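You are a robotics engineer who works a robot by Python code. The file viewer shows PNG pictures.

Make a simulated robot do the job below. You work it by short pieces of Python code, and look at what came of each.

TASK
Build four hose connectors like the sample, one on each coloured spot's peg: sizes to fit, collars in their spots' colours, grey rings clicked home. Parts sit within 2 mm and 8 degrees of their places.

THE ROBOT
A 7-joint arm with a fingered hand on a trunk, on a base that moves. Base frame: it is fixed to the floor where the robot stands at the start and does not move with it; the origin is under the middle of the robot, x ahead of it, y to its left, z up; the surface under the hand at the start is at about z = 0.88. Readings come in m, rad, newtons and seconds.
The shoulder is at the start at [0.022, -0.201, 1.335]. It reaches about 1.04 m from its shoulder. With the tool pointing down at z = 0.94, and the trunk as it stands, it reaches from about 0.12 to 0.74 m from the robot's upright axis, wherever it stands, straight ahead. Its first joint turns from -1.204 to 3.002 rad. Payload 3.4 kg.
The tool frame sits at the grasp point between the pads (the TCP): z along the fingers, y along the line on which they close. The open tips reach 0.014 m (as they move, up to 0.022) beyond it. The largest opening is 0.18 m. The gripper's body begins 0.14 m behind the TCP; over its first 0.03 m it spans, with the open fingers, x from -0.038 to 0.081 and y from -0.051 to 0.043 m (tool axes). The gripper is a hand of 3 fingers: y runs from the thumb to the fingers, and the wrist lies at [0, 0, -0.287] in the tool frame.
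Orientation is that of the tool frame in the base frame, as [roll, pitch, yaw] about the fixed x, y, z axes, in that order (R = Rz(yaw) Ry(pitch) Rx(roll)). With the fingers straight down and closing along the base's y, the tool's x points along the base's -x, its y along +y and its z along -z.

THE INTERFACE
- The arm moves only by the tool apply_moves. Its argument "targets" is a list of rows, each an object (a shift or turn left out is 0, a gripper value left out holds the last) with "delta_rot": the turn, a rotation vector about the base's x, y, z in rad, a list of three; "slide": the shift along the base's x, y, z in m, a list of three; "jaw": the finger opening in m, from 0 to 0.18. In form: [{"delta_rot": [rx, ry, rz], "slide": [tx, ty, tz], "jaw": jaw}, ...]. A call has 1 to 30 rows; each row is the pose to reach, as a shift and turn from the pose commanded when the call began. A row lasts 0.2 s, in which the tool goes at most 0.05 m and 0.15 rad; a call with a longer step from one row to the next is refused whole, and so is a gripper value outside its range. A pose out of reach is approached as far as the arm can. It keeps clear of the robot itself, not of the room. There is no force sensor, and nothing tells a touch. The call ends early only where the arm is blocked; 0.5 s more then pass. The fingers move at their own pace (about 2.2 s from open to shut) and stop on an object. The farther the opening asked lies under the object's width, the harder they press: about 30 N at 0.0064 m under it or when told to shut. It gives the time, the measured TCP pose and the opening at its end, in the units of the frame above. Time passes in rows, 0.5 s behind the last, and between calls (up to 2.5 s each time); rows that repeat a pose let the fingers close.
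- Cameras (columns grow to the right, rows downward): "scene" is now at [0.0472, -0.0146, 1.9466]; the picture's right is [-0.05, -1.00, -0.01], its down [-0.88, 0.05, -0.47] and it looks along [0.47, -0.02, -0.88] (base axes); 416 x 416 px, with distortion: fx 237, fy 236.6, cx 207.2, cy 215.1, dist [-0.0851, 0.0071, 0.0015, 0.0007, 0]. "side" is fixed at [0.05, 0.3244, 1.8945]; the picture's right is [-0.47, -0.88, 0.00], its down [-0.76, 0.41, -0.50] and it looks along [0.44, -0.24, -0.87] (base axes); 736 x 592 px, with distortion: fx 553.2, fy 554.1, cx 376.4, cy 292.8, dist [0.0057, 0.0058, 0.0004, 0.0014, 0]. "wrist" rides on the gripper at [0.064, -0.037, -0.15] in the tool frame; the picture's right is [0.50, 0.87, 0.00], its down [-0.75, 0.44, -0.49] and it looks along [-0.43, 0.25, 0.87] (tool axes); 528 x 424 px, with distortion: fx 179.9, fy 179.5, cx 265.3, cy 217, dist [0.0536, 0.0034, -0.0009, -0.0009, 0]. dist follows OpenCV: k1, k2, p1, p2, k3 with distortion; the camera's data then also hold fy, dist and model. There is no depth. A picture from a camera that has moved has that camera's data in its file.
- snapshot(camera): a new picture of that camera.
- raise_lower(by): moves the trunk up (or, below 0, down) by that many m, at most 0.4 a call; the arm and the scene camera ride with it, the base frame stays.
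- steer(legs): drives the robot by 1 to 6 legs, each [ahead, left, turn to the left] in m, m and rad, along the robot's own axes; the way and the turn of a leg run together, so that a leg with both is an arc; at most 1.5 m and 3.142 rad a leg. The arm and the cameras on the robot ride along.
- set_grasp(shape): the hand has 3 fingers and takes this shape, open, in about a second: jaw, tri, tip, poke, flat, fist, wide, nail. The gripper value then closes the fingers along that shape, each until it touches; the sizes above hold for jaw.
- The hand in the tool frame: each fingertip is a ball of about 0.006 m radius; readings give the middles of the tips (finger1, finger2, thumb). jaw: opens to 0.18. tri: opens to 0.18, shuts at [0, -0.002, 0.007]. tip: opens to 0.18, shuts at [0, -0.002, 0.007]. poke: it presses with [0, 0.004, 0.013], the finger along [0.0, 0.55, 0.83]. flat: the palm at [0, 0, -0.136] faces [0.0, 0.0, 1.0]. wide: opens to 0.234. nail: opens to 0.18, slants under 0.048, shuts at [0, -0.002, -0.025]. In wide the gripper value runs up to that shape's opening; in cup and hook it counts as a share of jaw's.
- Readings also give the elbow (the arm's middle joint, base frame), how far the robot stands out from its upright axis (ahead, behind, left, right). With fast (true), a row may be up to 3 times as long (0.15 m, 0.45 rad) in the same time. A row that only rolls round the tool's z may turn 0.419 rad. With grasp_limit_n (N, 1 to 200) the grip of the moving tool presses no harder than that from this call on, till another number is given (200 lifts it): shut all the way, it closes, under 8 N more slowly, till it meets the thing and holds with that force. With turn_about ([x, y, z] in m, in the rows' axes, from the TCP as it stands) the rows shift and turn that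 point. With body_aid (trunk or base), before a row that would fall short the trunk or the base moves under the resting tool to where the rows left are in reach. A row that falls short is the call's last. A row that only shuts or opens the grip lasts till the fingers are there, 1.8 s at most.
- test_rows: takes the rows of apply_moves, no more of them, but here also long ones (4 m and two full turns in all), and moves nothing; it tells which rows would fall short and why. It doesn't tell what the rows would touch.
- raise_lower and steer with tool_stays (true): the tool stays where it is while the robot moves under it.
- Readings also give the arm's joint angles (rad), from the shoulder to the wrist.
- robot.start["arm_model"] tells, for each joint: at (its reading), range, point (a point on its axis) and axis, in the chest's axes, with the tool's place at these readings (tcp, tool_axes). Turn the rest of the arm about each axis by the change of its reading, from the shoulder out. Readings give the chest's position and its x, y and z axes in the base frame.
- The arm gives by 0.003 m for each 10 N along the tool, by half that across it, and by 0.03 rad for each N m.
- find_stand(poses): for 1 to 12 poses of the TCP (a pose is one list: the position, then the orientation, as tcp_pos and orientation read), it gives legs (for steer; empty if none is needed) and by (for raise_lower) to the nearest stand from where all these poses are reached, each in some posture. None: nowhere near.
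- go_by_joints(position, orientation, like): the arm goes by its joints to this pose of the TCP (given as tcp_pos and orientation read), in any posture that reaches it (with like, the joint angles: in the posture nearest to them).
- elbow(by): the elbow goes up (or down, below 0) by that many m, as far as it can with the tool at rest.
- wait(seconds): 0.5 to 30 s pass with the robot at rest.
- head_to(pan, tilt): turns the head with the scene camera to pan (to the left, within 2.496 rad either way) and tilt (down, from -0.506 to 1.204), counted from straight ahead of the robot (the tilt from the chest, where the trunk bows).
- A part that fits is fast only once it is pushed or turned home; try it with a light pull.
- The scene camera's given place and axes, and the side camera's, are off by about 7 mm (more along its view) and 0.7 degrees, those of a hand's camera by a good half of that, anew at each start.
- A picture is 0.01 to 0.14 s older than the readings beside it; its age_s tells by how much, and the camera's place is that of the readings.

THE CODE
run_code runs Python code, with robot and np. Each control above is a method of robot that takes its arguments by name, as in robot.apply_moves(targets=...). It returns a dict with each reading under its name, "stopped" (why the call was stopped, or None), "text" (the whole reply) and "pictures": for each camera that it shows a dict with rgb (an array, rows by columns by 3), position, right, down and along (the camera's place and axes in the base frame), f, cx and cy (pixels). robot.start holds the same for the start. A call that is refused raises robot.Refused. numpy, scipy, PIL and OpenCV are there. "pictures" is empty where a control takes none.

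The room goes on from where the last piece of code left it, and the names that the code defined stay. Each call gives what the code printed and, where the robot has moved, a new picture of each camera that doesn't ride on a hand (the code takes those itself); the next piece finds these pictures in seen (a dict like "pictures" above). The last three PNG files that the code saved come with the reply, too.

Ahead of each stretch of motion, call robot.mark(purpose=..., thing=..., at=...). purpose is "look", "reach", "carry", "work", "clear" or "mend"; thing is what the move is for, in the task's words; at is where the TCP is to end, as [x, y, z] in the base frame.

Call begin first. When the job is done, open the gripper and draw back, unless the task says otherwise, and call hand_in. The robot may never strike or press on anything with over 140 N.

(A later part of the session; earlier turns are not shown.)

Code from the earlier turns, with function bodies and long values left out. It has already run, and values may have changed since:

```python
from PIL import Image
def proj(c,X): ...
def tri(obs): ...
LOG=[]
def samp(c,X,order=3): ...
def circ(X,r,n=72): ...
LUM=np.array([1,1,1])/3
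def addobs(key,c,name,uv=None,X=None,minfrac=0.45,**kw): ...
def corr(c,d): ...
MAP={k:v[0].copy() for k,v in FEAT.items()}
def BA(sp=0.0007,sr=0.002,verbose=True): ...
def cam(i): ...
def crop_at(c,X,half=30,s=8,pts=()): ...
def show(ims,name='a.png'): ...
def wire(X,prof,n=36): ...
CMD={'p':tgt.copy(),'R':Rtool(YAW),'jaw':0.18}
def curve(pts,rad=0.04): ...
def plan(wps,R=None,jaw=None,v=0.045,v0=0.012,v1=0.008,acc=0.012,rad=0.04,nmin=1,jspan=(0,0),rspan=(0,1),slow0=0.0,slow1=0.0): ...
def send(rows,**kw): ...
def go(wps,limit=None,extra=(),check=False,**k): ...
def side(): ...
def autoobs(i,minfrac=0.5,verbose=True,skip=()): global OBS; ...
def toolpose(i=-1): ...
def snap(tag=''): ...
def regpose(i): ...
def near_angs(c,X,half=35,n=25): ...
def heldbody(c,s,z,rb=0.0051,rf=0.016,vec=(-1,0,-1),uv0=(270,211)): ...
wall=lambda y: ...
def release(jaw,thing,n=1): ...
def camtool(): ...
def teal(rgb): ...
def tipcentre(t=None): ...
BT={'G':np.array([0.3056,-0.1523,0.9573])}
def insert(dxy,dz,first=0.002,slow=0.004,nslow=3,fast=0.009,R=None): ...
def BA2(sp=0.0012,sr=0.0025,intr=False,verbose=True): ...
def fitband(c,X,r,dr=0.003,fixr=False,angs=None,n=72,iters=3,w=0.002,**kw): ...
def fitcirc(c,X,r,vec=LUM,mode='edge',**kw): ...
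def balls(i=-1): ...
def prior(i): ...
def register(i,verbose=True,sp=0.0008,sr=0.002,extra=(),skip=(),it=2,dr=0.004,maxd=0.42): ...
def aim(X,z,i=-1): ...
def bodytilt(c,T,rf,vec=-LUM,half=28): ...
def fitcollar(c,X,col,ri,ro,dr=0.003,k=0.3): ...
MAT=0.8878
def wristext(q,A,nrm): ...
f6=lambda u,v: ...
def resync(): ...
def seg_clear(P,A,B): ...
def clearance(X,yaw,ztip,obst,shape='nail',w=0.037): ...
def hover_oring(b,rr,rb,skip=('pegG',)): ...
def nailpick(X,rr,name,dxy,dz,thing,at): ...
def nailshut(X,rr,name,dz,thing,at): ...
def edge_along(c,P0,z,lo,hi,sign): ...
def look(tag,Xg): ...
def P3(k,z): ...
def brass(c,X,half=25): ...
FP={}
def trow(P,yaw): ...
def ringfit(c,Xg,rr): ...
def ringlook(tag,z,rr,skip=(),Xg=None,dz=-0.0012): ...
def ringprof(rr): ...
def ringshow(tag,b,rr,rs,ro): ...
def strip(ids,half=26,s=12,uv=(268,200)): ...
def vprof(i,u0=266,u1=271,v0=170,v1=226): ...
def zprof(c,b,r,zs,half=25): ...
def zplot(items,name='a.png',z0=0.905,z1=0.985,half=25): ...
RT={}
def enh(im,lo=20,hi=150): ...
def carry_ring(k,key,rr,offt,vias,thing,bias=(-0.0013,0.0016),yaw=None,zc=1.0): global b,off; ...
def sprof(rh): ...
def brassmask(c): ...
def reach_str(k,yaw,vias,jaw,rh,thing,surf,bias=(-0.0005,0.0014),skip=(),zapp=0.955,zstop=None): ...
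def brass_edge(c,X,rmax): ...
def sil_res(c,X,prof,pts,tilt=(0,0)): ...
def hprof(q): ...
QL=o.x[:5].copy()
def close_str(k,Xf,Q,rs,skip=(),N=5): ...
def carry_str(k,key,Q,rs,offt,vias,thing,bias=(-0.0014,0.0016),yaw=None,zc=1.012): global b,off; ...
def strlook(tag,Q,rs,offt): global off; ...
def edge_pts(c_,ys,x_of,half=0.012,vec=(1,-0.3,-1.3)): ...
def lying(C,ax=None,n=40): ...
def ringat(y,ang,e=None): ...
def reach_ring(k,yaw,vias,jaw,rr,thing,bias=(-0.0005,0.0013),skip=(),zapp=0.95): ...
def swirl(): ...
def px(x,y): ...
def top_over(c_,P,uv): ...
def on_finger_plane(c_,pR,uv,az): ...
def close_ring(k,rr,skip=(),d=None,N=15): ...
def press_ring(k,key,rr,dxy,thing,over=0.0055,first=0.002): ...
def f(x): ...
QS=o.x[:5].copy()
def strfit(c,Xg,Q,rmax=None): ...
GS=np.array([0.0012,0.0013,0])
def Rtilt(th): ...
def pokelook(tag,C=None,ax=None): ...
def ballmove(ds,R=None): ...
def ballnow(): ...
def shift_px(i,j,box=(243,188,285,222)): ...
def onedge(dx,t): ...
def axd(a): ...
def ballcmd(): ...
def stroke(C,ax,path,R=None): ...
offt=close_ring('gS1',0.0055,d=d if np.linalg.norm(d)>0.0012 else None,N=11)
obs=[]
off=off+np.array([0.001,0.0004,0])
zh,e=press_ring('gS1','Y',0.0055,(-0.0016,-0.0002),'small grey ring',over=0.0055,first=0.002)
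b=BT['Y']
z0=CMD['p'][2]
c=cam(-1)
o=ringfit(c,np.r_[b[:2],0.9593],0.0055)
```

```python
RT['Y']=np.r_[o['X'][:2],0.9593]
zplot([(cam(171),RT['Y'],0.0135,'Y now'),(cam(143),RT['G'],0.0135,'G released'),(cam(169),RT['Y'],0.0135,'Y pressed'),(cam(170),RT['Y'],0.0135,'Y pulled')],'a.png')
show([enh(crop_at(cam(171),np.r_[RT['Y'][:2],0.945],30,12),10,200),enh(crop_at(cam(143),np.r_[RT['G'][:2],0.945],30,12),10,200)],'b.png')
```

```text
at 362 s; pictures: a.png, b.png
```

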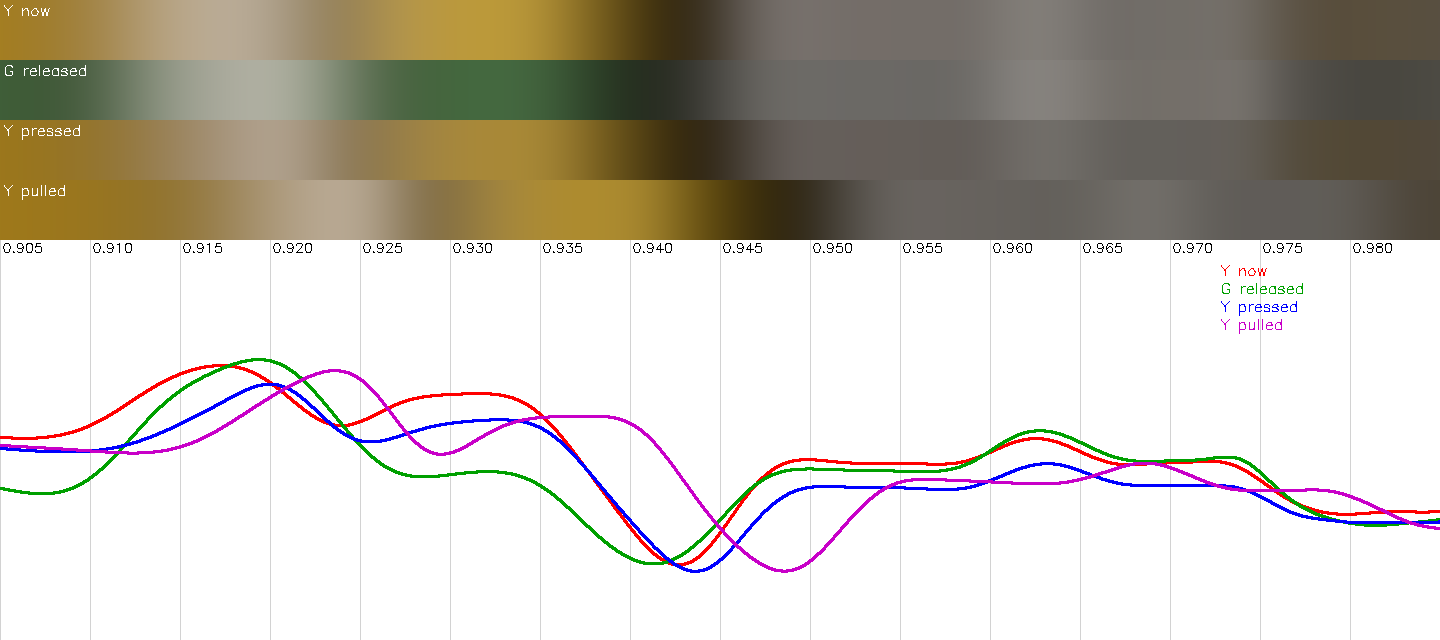

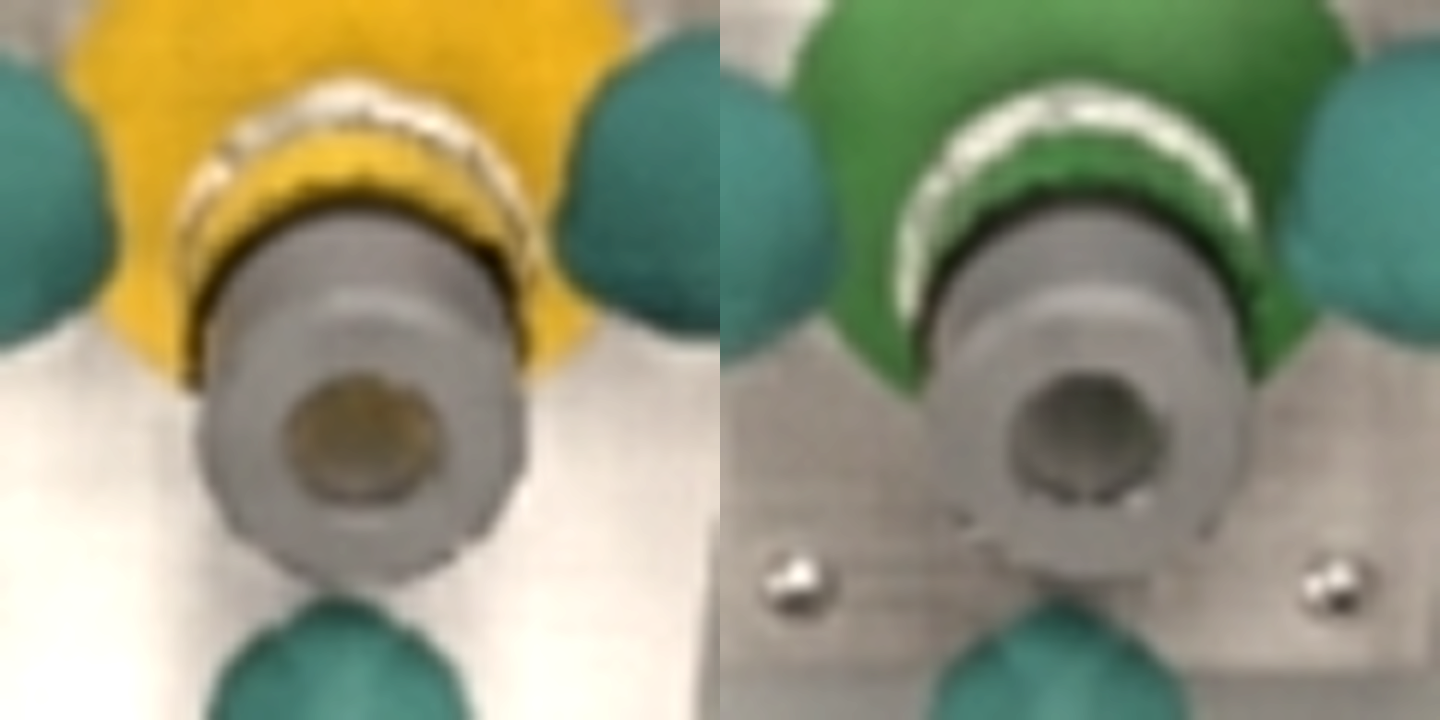

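```python
c,p,R=reach_str('fS2',236,[np.r_[CMD['p'][:2],1.01],(0.47,-0.11,0.995)],0.031,0.007,'small strainer',MAT,bias=(-0.001,0.0016),zapp=0.95)
Xf,n,rms=strfit(c,np.r_[FP['fS2'][:2],MAT],QS); print(Xf.round(4),n,rms,'d',((Xf-(p+R@GS))*1000).round(1))
ww=wire(Xf,hprof(QS)[:3]+[(0,0.0046)])
show([enh(crop_at(c,Xf+[0,0,.018],26,14),10,200),enh(crop_at(c,Xf+[0,0,.018],26,14,ww),10,200)],'a.png')
Image.fromarray(c['rgb']).resize((1056,848)).save('b.png')
```

```text
t 365.1 n 11 cmd [ 0.5138 -0.1631  0.9133] err mm [-0.7  4.5 -0.2] mrad [1. 4. 1.] w 0.0309 tips [[18.9, 11.1, 7.2], [-17.8, 10.7, 7.0], [0.1, -21.3, 7.0]]
reg 172 {'pegG': 0.74} rms px 0.13 true-cmd [-1.5  3.6  0.3] [0.4 2.7 0.1]
[ 0.5149 -0.1606  0.8878] 30 0.3481029280657829 d [  0.9  -1.3 -25.8]
at 365 s; pictures: scene, side, a.png, b.png
```

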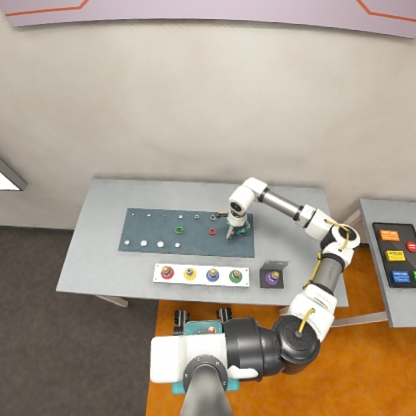

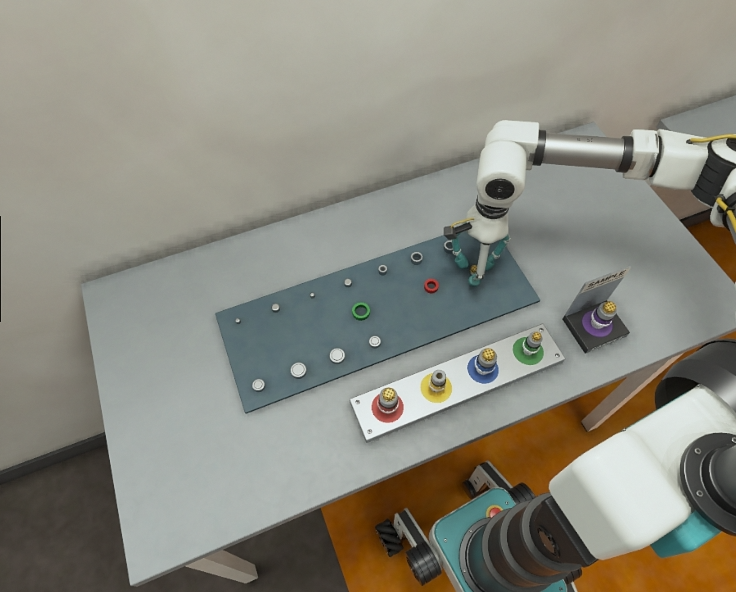

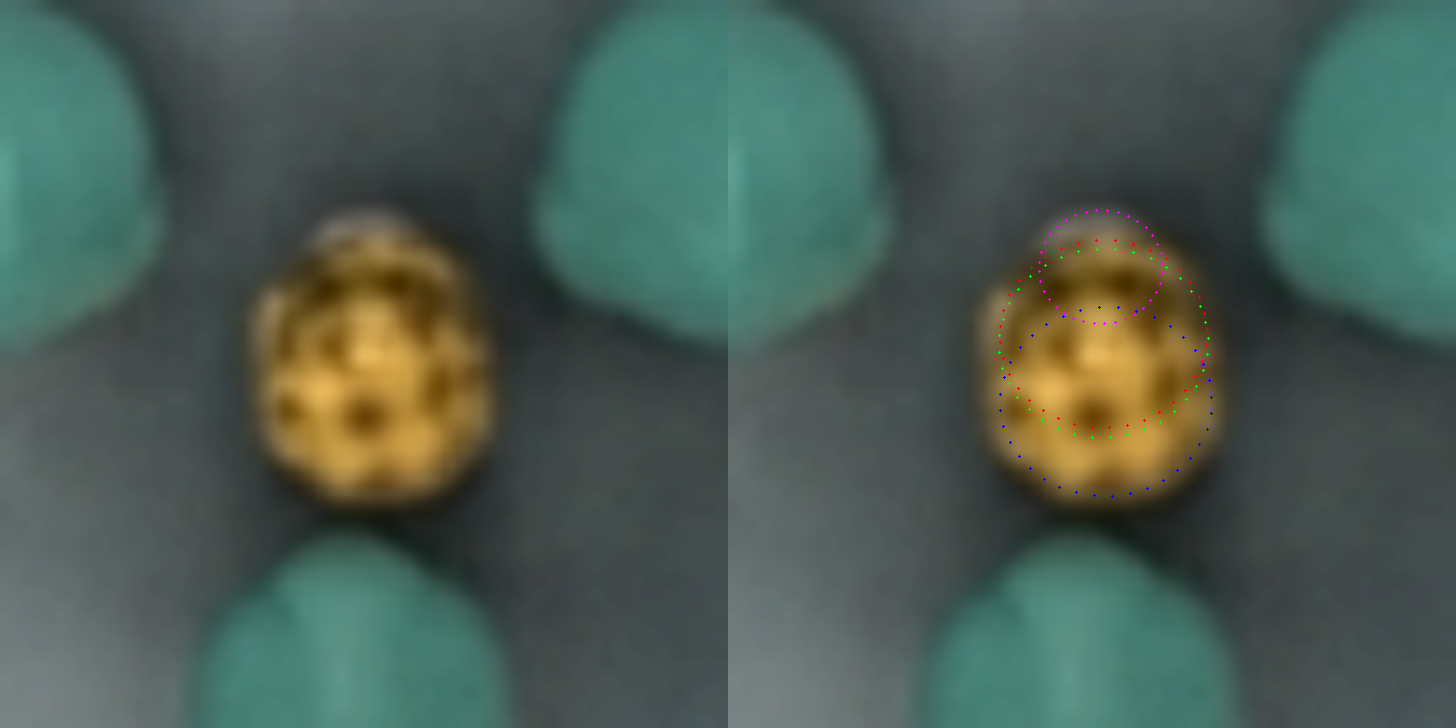

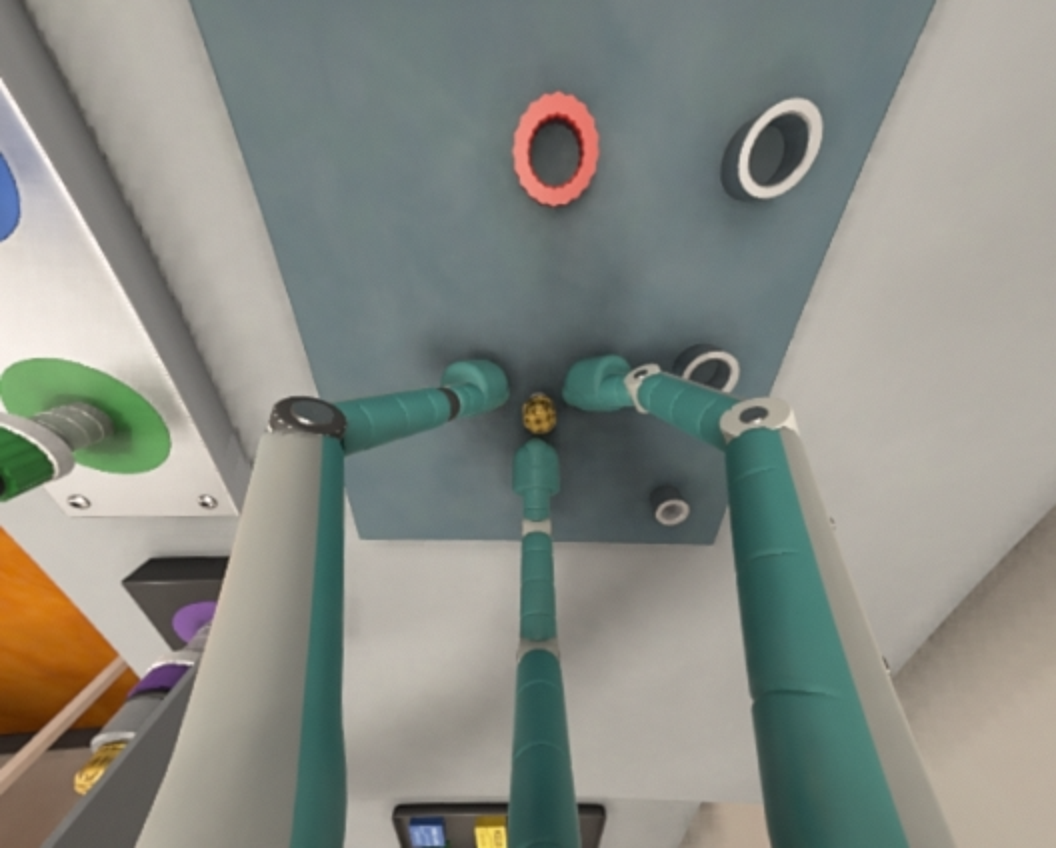

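```python
offt=close_str('fS2',Xf,QS,0.0046)
```

```text
shift [ 0.9 -1.3  0. ]
t 366.8 n 3 cmd [ 0.5147 -0.1645  0.9133] err mm [-1.9  2.9 -0.6] mrad [ 0.  2. -0.] w 0.0121 tips [[9.9, 5.3, 6.8], [-10.2, 5.6, 7.7], [-0.5, -12.1, 6.3]]
reg 173 {'pegG': 0.74, 'pegS': 0.4} rms px 0.20 true-cmd [-1.9  2.8 -0.3] [3.5 0.8 0.6]
held [ 0.5137 -0.1607  0.8878] 13 0.6 moved [-1.2 -0.1  0. ] tool [ 1.2  0.4 25.2] (array([-0.00023804, -0.00044853,  0.00693333]), np.float64(0.011654415339977513))
at 367 s; pictures: scene, side, a.png
```

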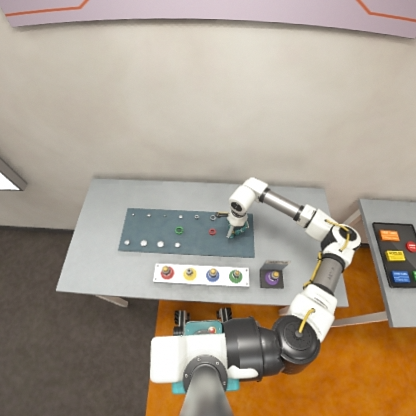

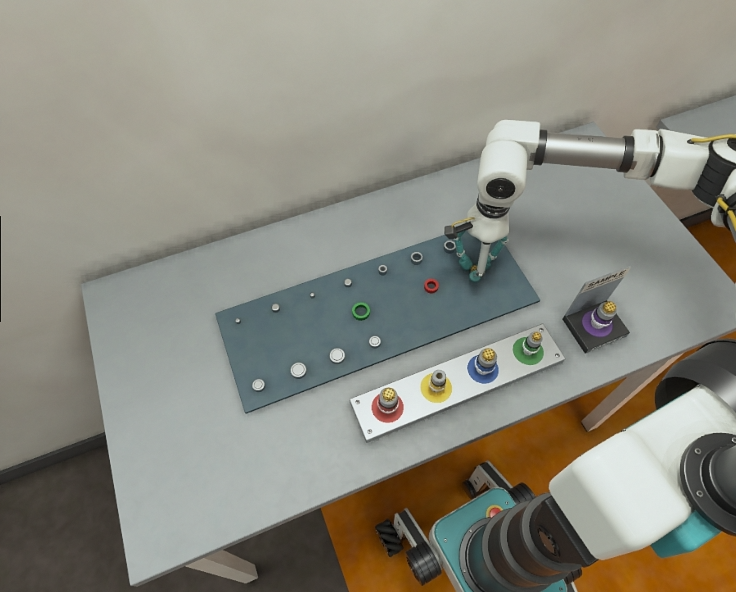

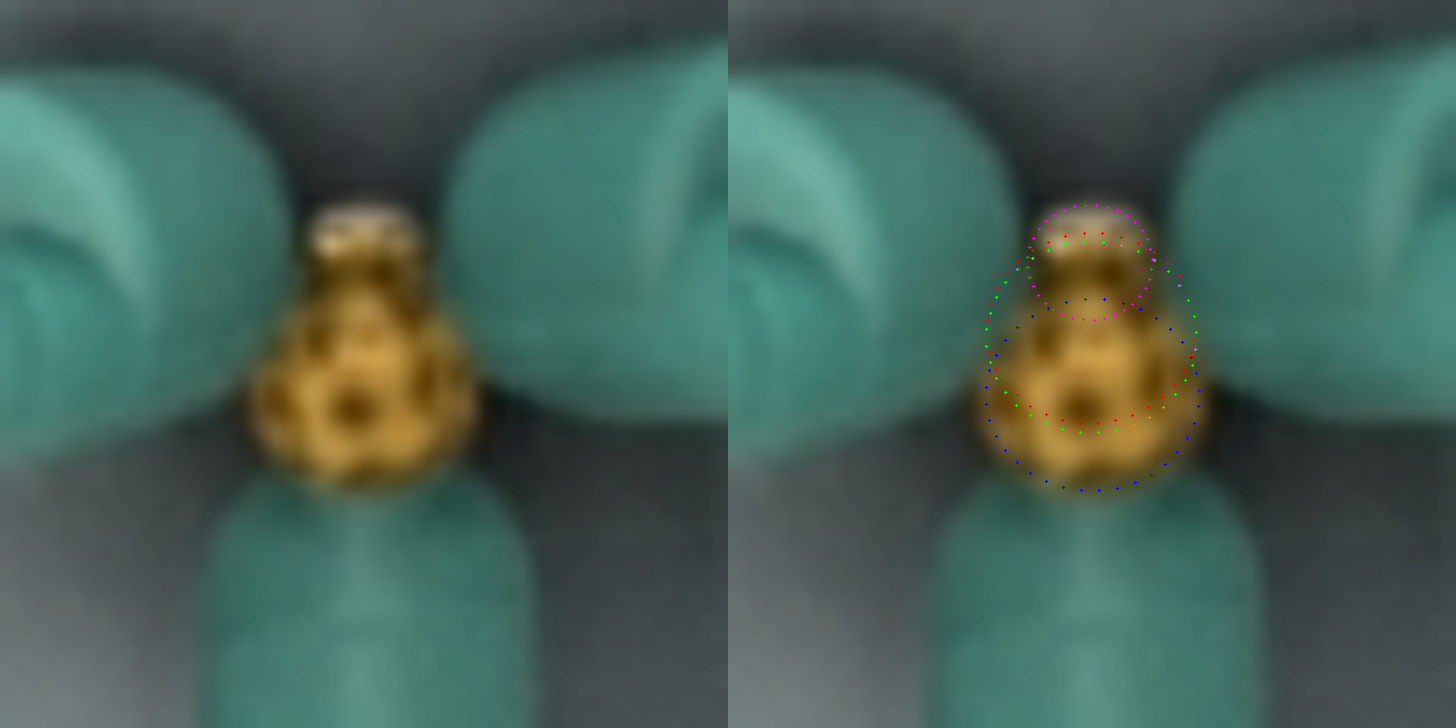

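```python
F_=carry_str('fS2','Y',QS,0.0046,offt,[np.r_[CMD['p'][:2],0.965],(0.42,-0.06,1.012)],'small strainer',bias=(-0.0016,0.0016))
```

```text
t 369.6 n 11 cmd [0.3254 0.0436 0.9895] err mm [-0.8  1.8  0.4] mrad [ 0.  2. -0.] w 0.0109 tips [[9.9, 5.3, 6.8], [-8.6, 5.9, 6.4], [-0.5, -12.1, 6.3]]
reg 174 {'pegR': 0.68, 'pegY': 0.46, 'pegB': 0.49, 'pegG': 0.58, 'disc2': 0.57, 'disc3': 1.0} rms px 0.26 true-cmd [-2.1  1.1  0.7] [-0.6  0.9 -1.9]
foot [0.3242 0.0454 0.965 ] ring [0.3248 0.046  0.9593] diff mm [ 0.5  0.6 -5.7] (array([ 0.00044067, -0.0008542 ,  0.0065    ]), np.float64(0.011285077225369618))
at 370 s; pictures: scene, side, a.png, b.png
```

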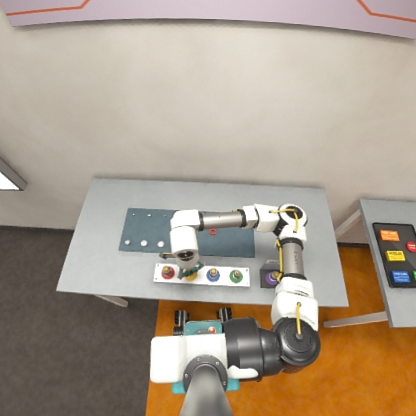

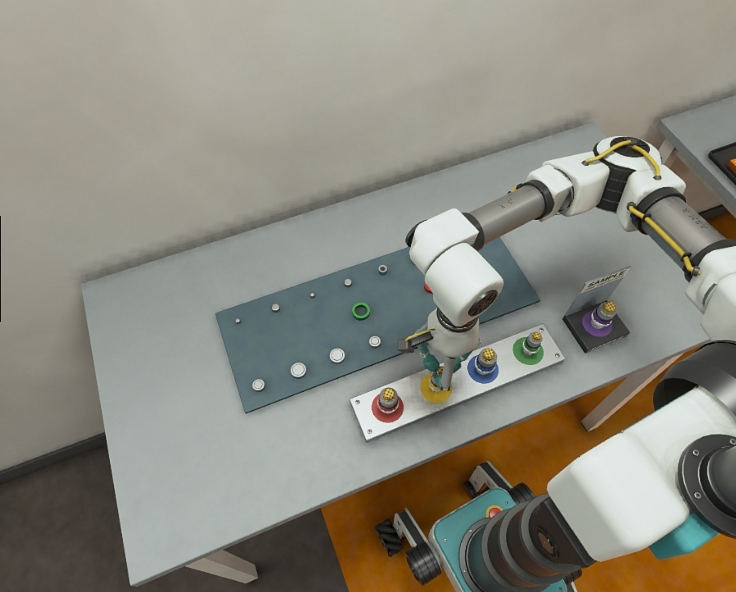

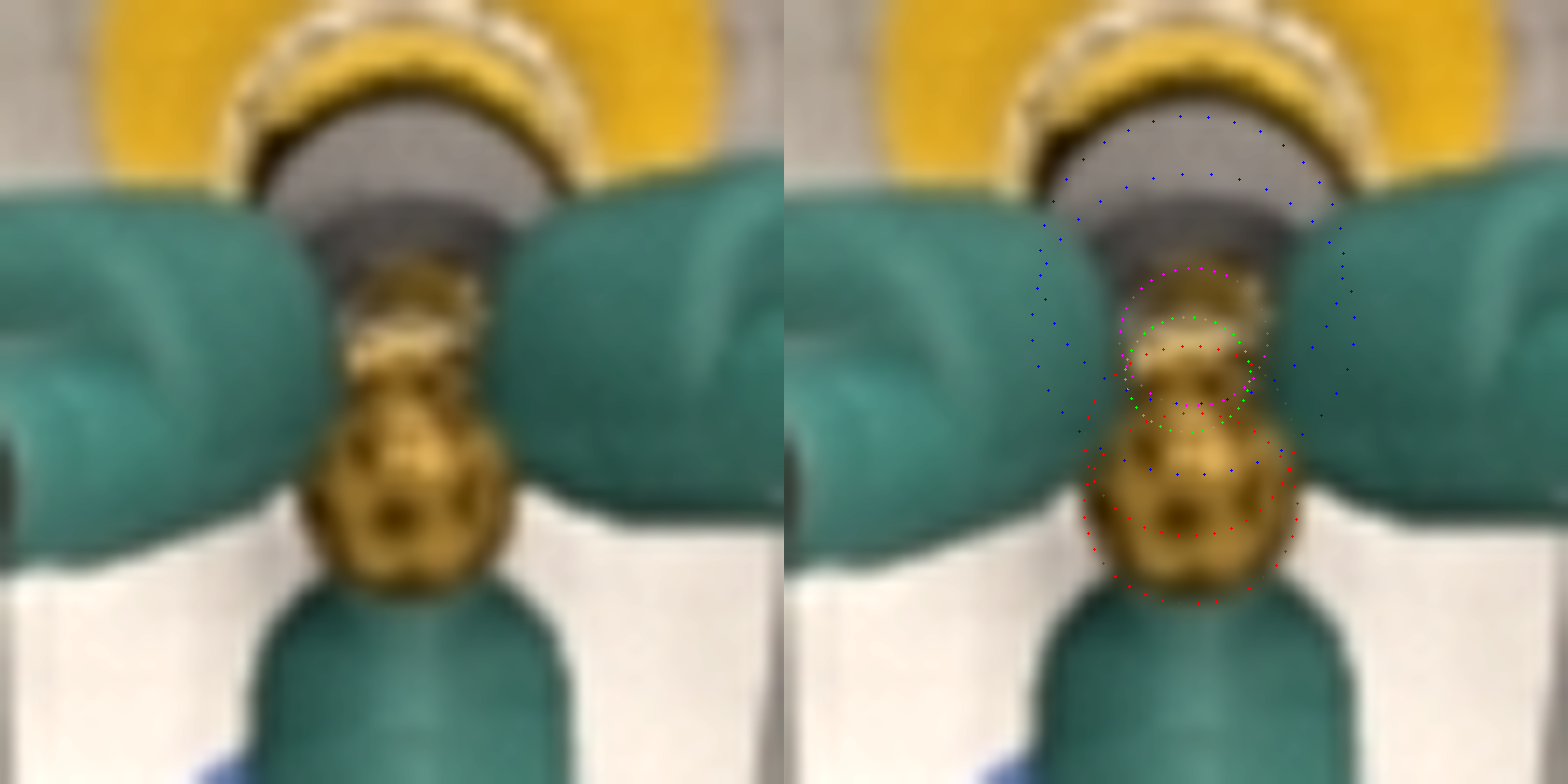

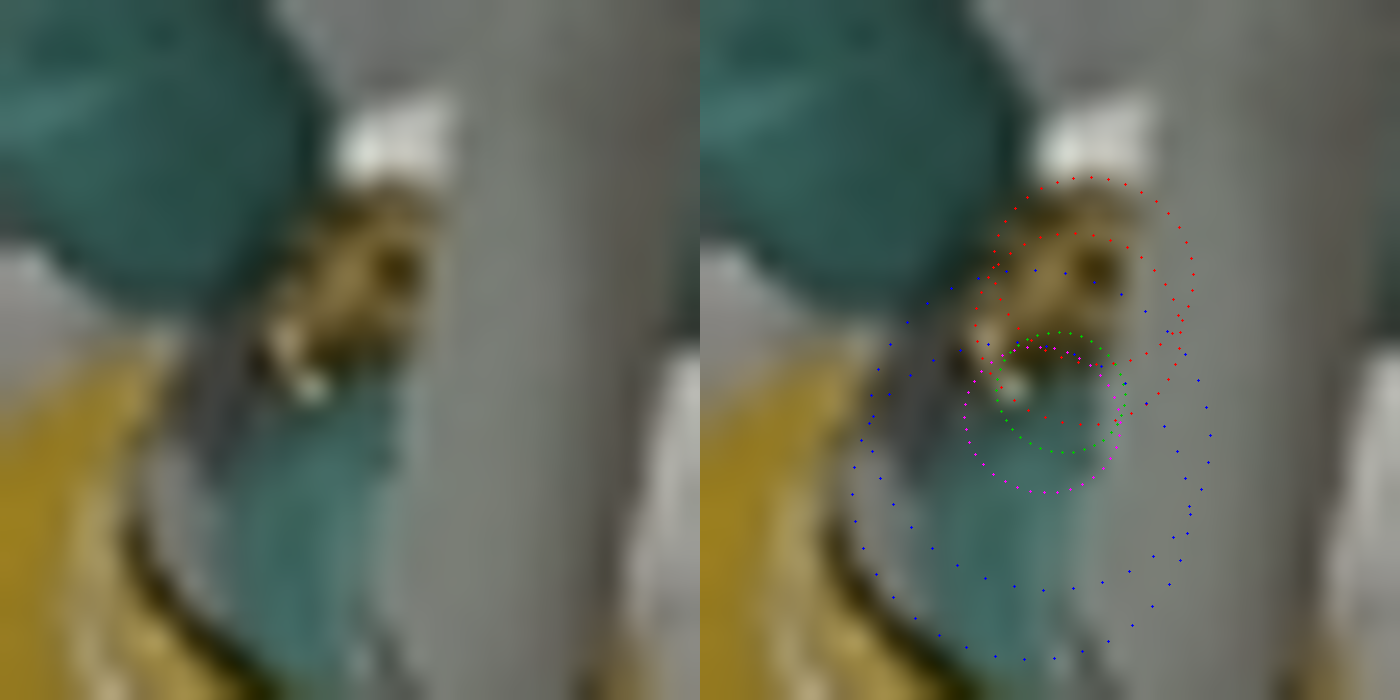

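```python
r=send([{'slide':[0.0006,0.0007,-0.0035]}])
F_,X2=strlook('fS2 at hole',QS,0.0046,offt)
```

```text
t 370.2 n 1 cmd [0.326  0.0443 0.986 ] err mm [-0.6  2.2  0.7] mrad [ 0.  2. -0.] w 0.0109 tips [[9.9, 5.3, 6.8], [-8.6, 5.9, 6.4], [-0.5, -12.1, 6.3]]
reg 175 {'pegR': 0.65, 'pegY': 0.43, 'pegB': 0.47, 'pegG': 0.53, 'disc2': 0.56, 'disc3': 1.0} rms px 0.26 true-cmd [-1.6  1.1  0.6] [ 0.9  1.4 -2. ]
foot [0.3254 0.0462 0.9614] fit [0.3257 0.0484 0.9614] 27 1.44 ring [0.3248 0.046  0.9593] diff mm [-0.6 -0.2 -2.1] lag 0.6 (array([ 0.00044067, -0.0008542 ,  0.0065    ]), np.float64(0.011285077225369618))
at 370 s; pictures: scene, side, a.png
```

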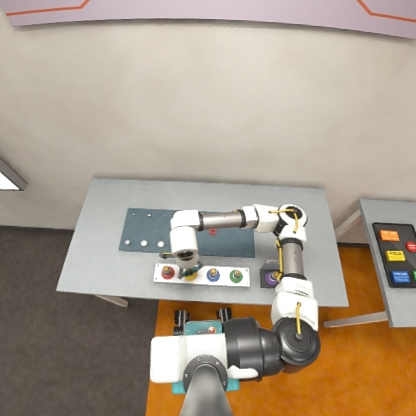

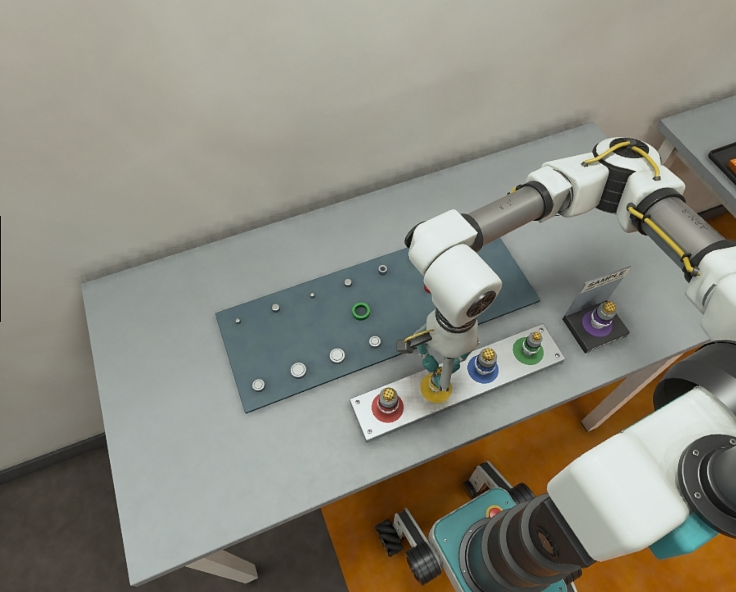

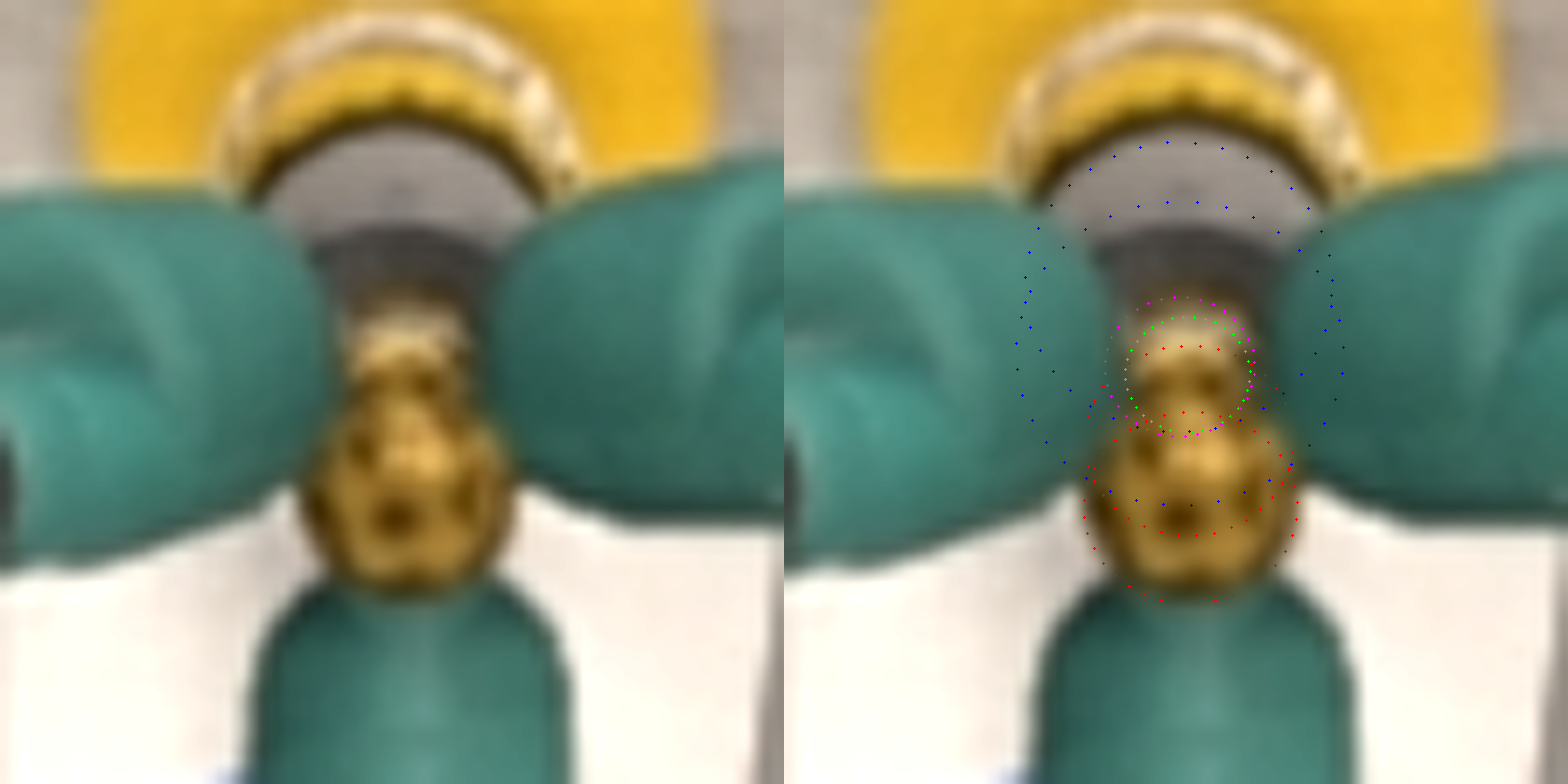

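```python
r=insert((-0.0004,-0.0001),0.012,first=0.0005,slow=0.002,nslow=3)
F_,X2=strlook('fS2 down',QS,0.0046,offt)
show([enh(crop_at(cam(len(LOG)-1),np.r_[RT['Y'][:2],0.96],26,14),10,200),enh(crop_at(cam(153),np.r_[RT['G'][:2],0.96],26,14),10,200)],'b.png')
```

```text
t 371.5 n 5 cmd [0.3256 0.0442 0.974 ] err mm [-0.1  0.4  0.9] mrad [ 2.  1. -0.] w 0.011 tips [[9.9, 5.3, 6.8], [-8.6, 5.9, 6.4], [-0.5, -12.1, 6.3]]
reg 176 {'pegR': 0.62, 'pegY': 0.39, 'pegB': 0.51, 'pegG': 0.54, 'disc2': 0.49, 'disc3': 1.0} rms px 0.29 true-cmd [-1.2  1.   1.3] [ 1.6 -0.5 -1.7]
foot [0.3254 0.046  0.9501] fit [0.3256 0.0474 0.9501] 24 0.71 ring [0.3248 0.046  0.9593] diff mm [-0.7 -0.   9.2] lag 1.3 (array([ 0.00044067, -0.0008542 ,  0.0065    ]), np.float64(0.011285077225369618))
at 372 s; pictures: scene, side, a.png, b.png
```

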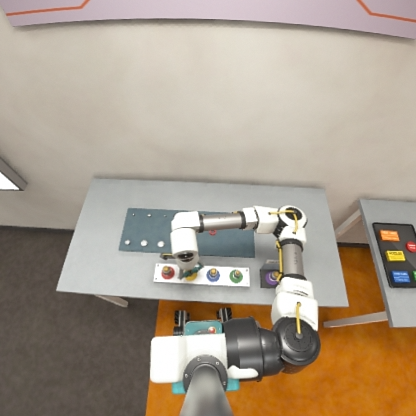

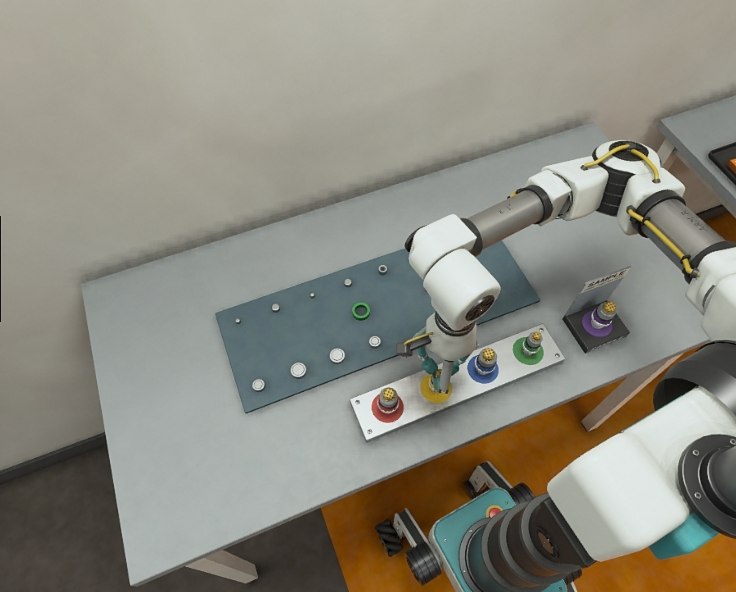

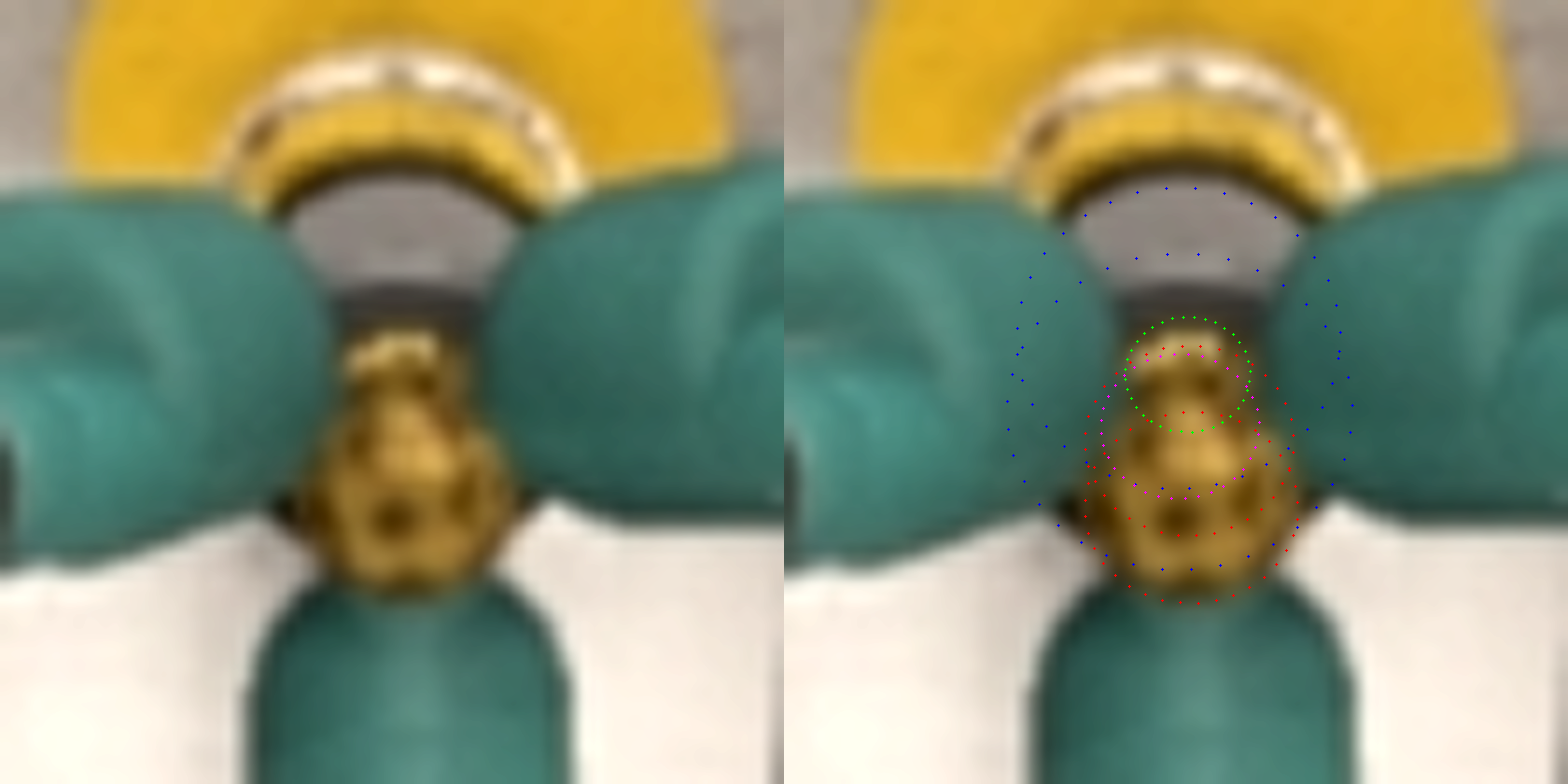

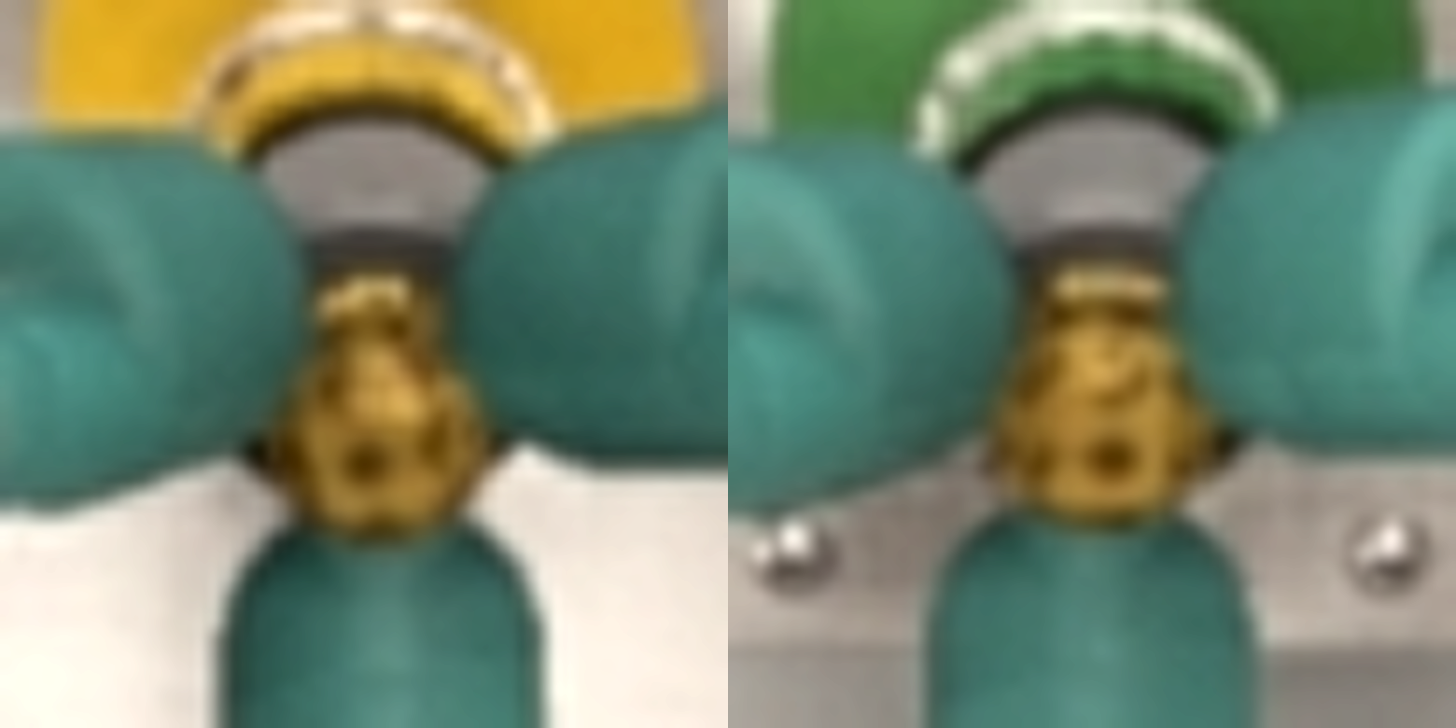

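```python
r=release(0.030,'small strainer')
c=snap('fS2 released'); register(-1); c=cam(-1)
Fy=np.r_[RT['Y'][:2],0.9485]; Fg=np.r_[RT['G'][:2],0.9485]
show([enh(crop_at(c,Fy+[0,0,0.01],28,14),10,200),enh(crop_at(cam(154),Fg+[0,0,0.01],28,14),10,200)],'a.png')
show([enh(crop_at(c,Fy+[0,0,0.01],28,14,wire(Fy,hprof(QS)[:3])),10,200),enh(crop_at(cam(154),Fg+[0,0,0.01],28,14,wire(Fg,hprof(QS)[:3])),10,200)],'b.png')
print(hprof(QS),QS,QL)
```

```text
t 372.7 n 1 cmd [0.3256 0.0442 0.974 ] err mm [0.2 0.6 0.1] mrad [ 0.  2. -0.] w 0.0304 tips [[18.5, 10.7, 7.4], [-18.6, 11.6, 8.2], [-0.2, -21.1, 6.5]]
reg 177 {'pegR': 0.67, 'pegY': 0.38, 'pegB': 0.54, 'pegG': 0.57, 'disc2': 0.46, 'disc3': 1.0} rms px 0.34 true-cmd [-1.4  0.7 -0.1] [ 1.1  0.  -1.4]
[(np.float64(0.0119048478539546), np.float64(0.0072766267135574)), (np.float64(0.013404847853954599), np.float64(0.0072766267135574)), (np.float64(0.02249791513390584), np.float64(0.00704100362675487)), (np.float64(0.024838835255537598), np.float64(0.005280752720066152)), (np.float64(0.02600929531635348), np.float64(0.0017602509066887175))] [0.01190485 0.00727663 0.007041   0.02249792 0.0260093 ] [0.01113494 0.01080707 0.01070213 0.02239649 0.02664805]
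at 373 s; pictures: scene, side, a.png, b.png
```

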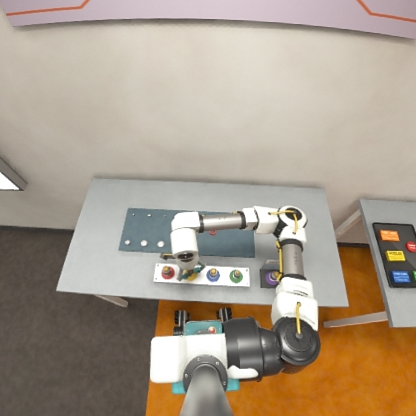

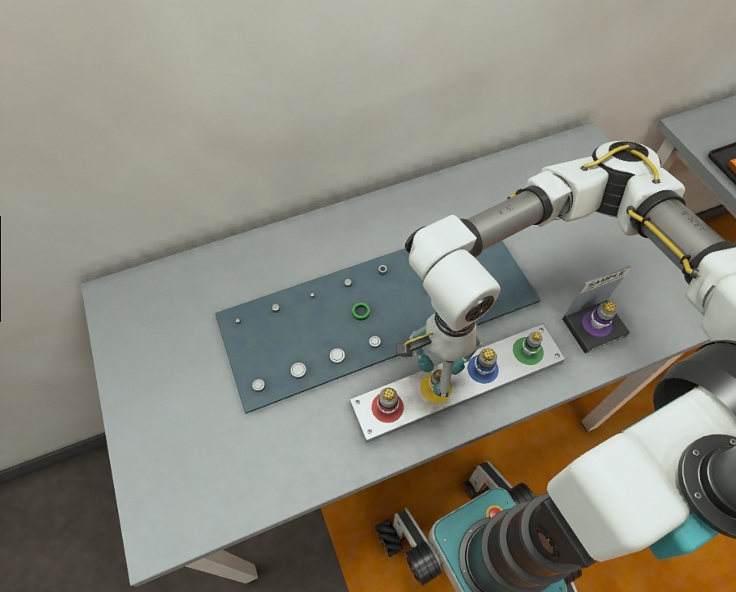

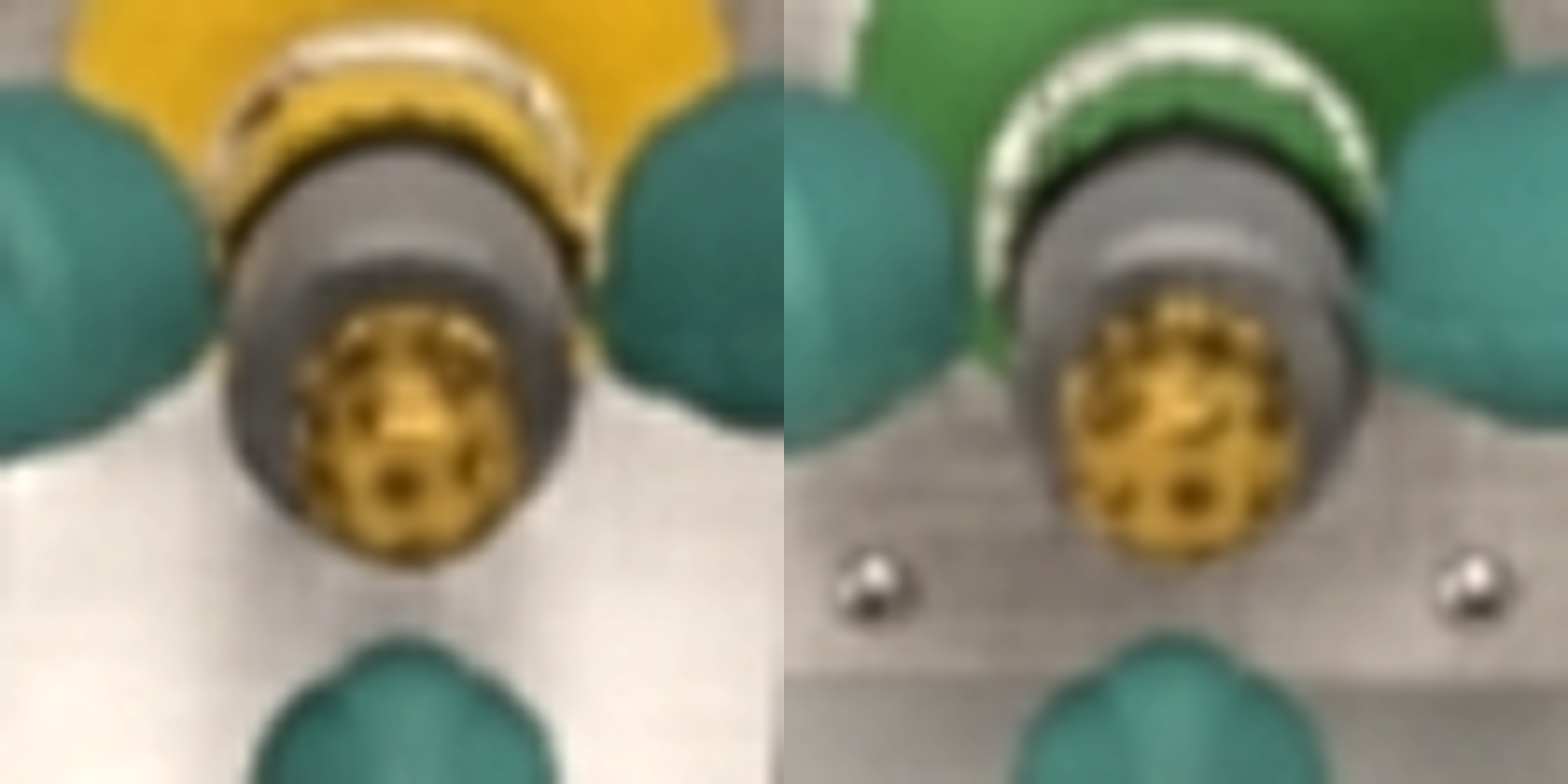

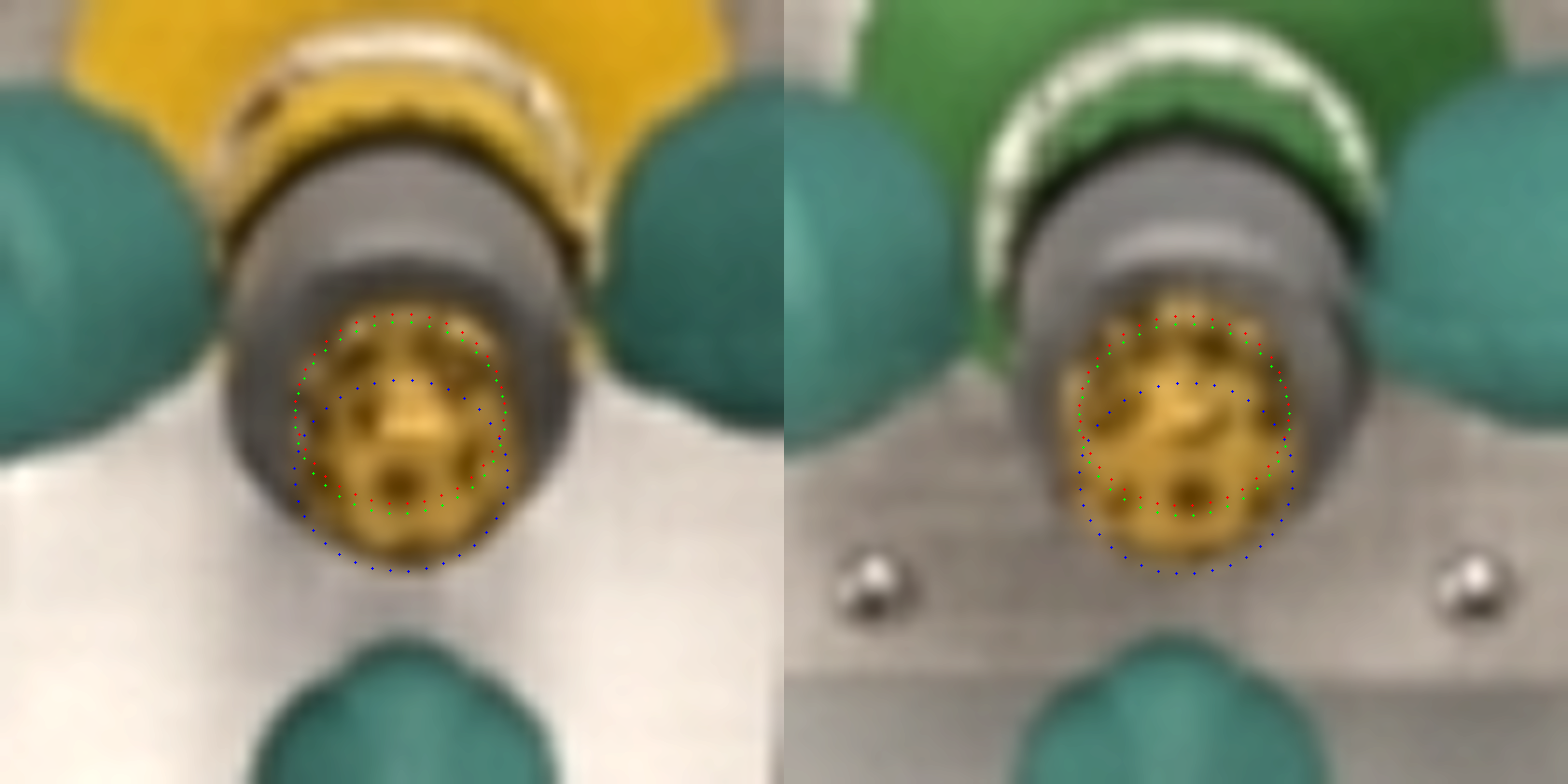

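```python
robot.mark(purpose='clear',thing='finished hose connectors',at=[0.46,-0.04,1.06])
r=go([np.r_[CMD['p'][:2],1.03],np.array([0.46,-0.04,1.06])],R=CMD['R'],jaw=0.09,jspan=(0.3,1),v=0.048,v0=0.012,v1=0.01,acc=0.01,rad=0.03,check=True)
c=snap('final'); register(-1); c=cam(-1); s=side()
Image.fromarray(c['rgb']).resize((1584,1272),Image.BICUBIC).save('a.png')
items=[RT['R'],RT['Y'],RT['B'],RT['G'],np.r_[MAP['pegS'][:2],0.9593]]
show([crop_at(s,np.r_[x[:2],0.94],24,7) for x in items],'b.png')
show([enh(crop_at(c,np.r_[x[:2],0.94],32,5),10,220) for x in items],'c.png')
```

```text
t 374.9 n 8 cmd [ 0.46 -0.04  1.06] err mm [ 0.   0.6 -0.2] mrad [ 1.  4. -0.] w 0.089 tips [[44.4, 25.0, 7.4], [-44.0, 24.7, 8.7], [0.2, -51.1, 7.5]]
reg 178 {'pegR': 0.49, 'pegY': 0.79, 'pegG': 0.81, 'disc3': 1.0} rms px 0.19 true-cmd [-1.3  0.8 -0.1] [1.1 3.1 0.7]
at 375 s; pictures: scene, side, a.png, b.png, c.png
```

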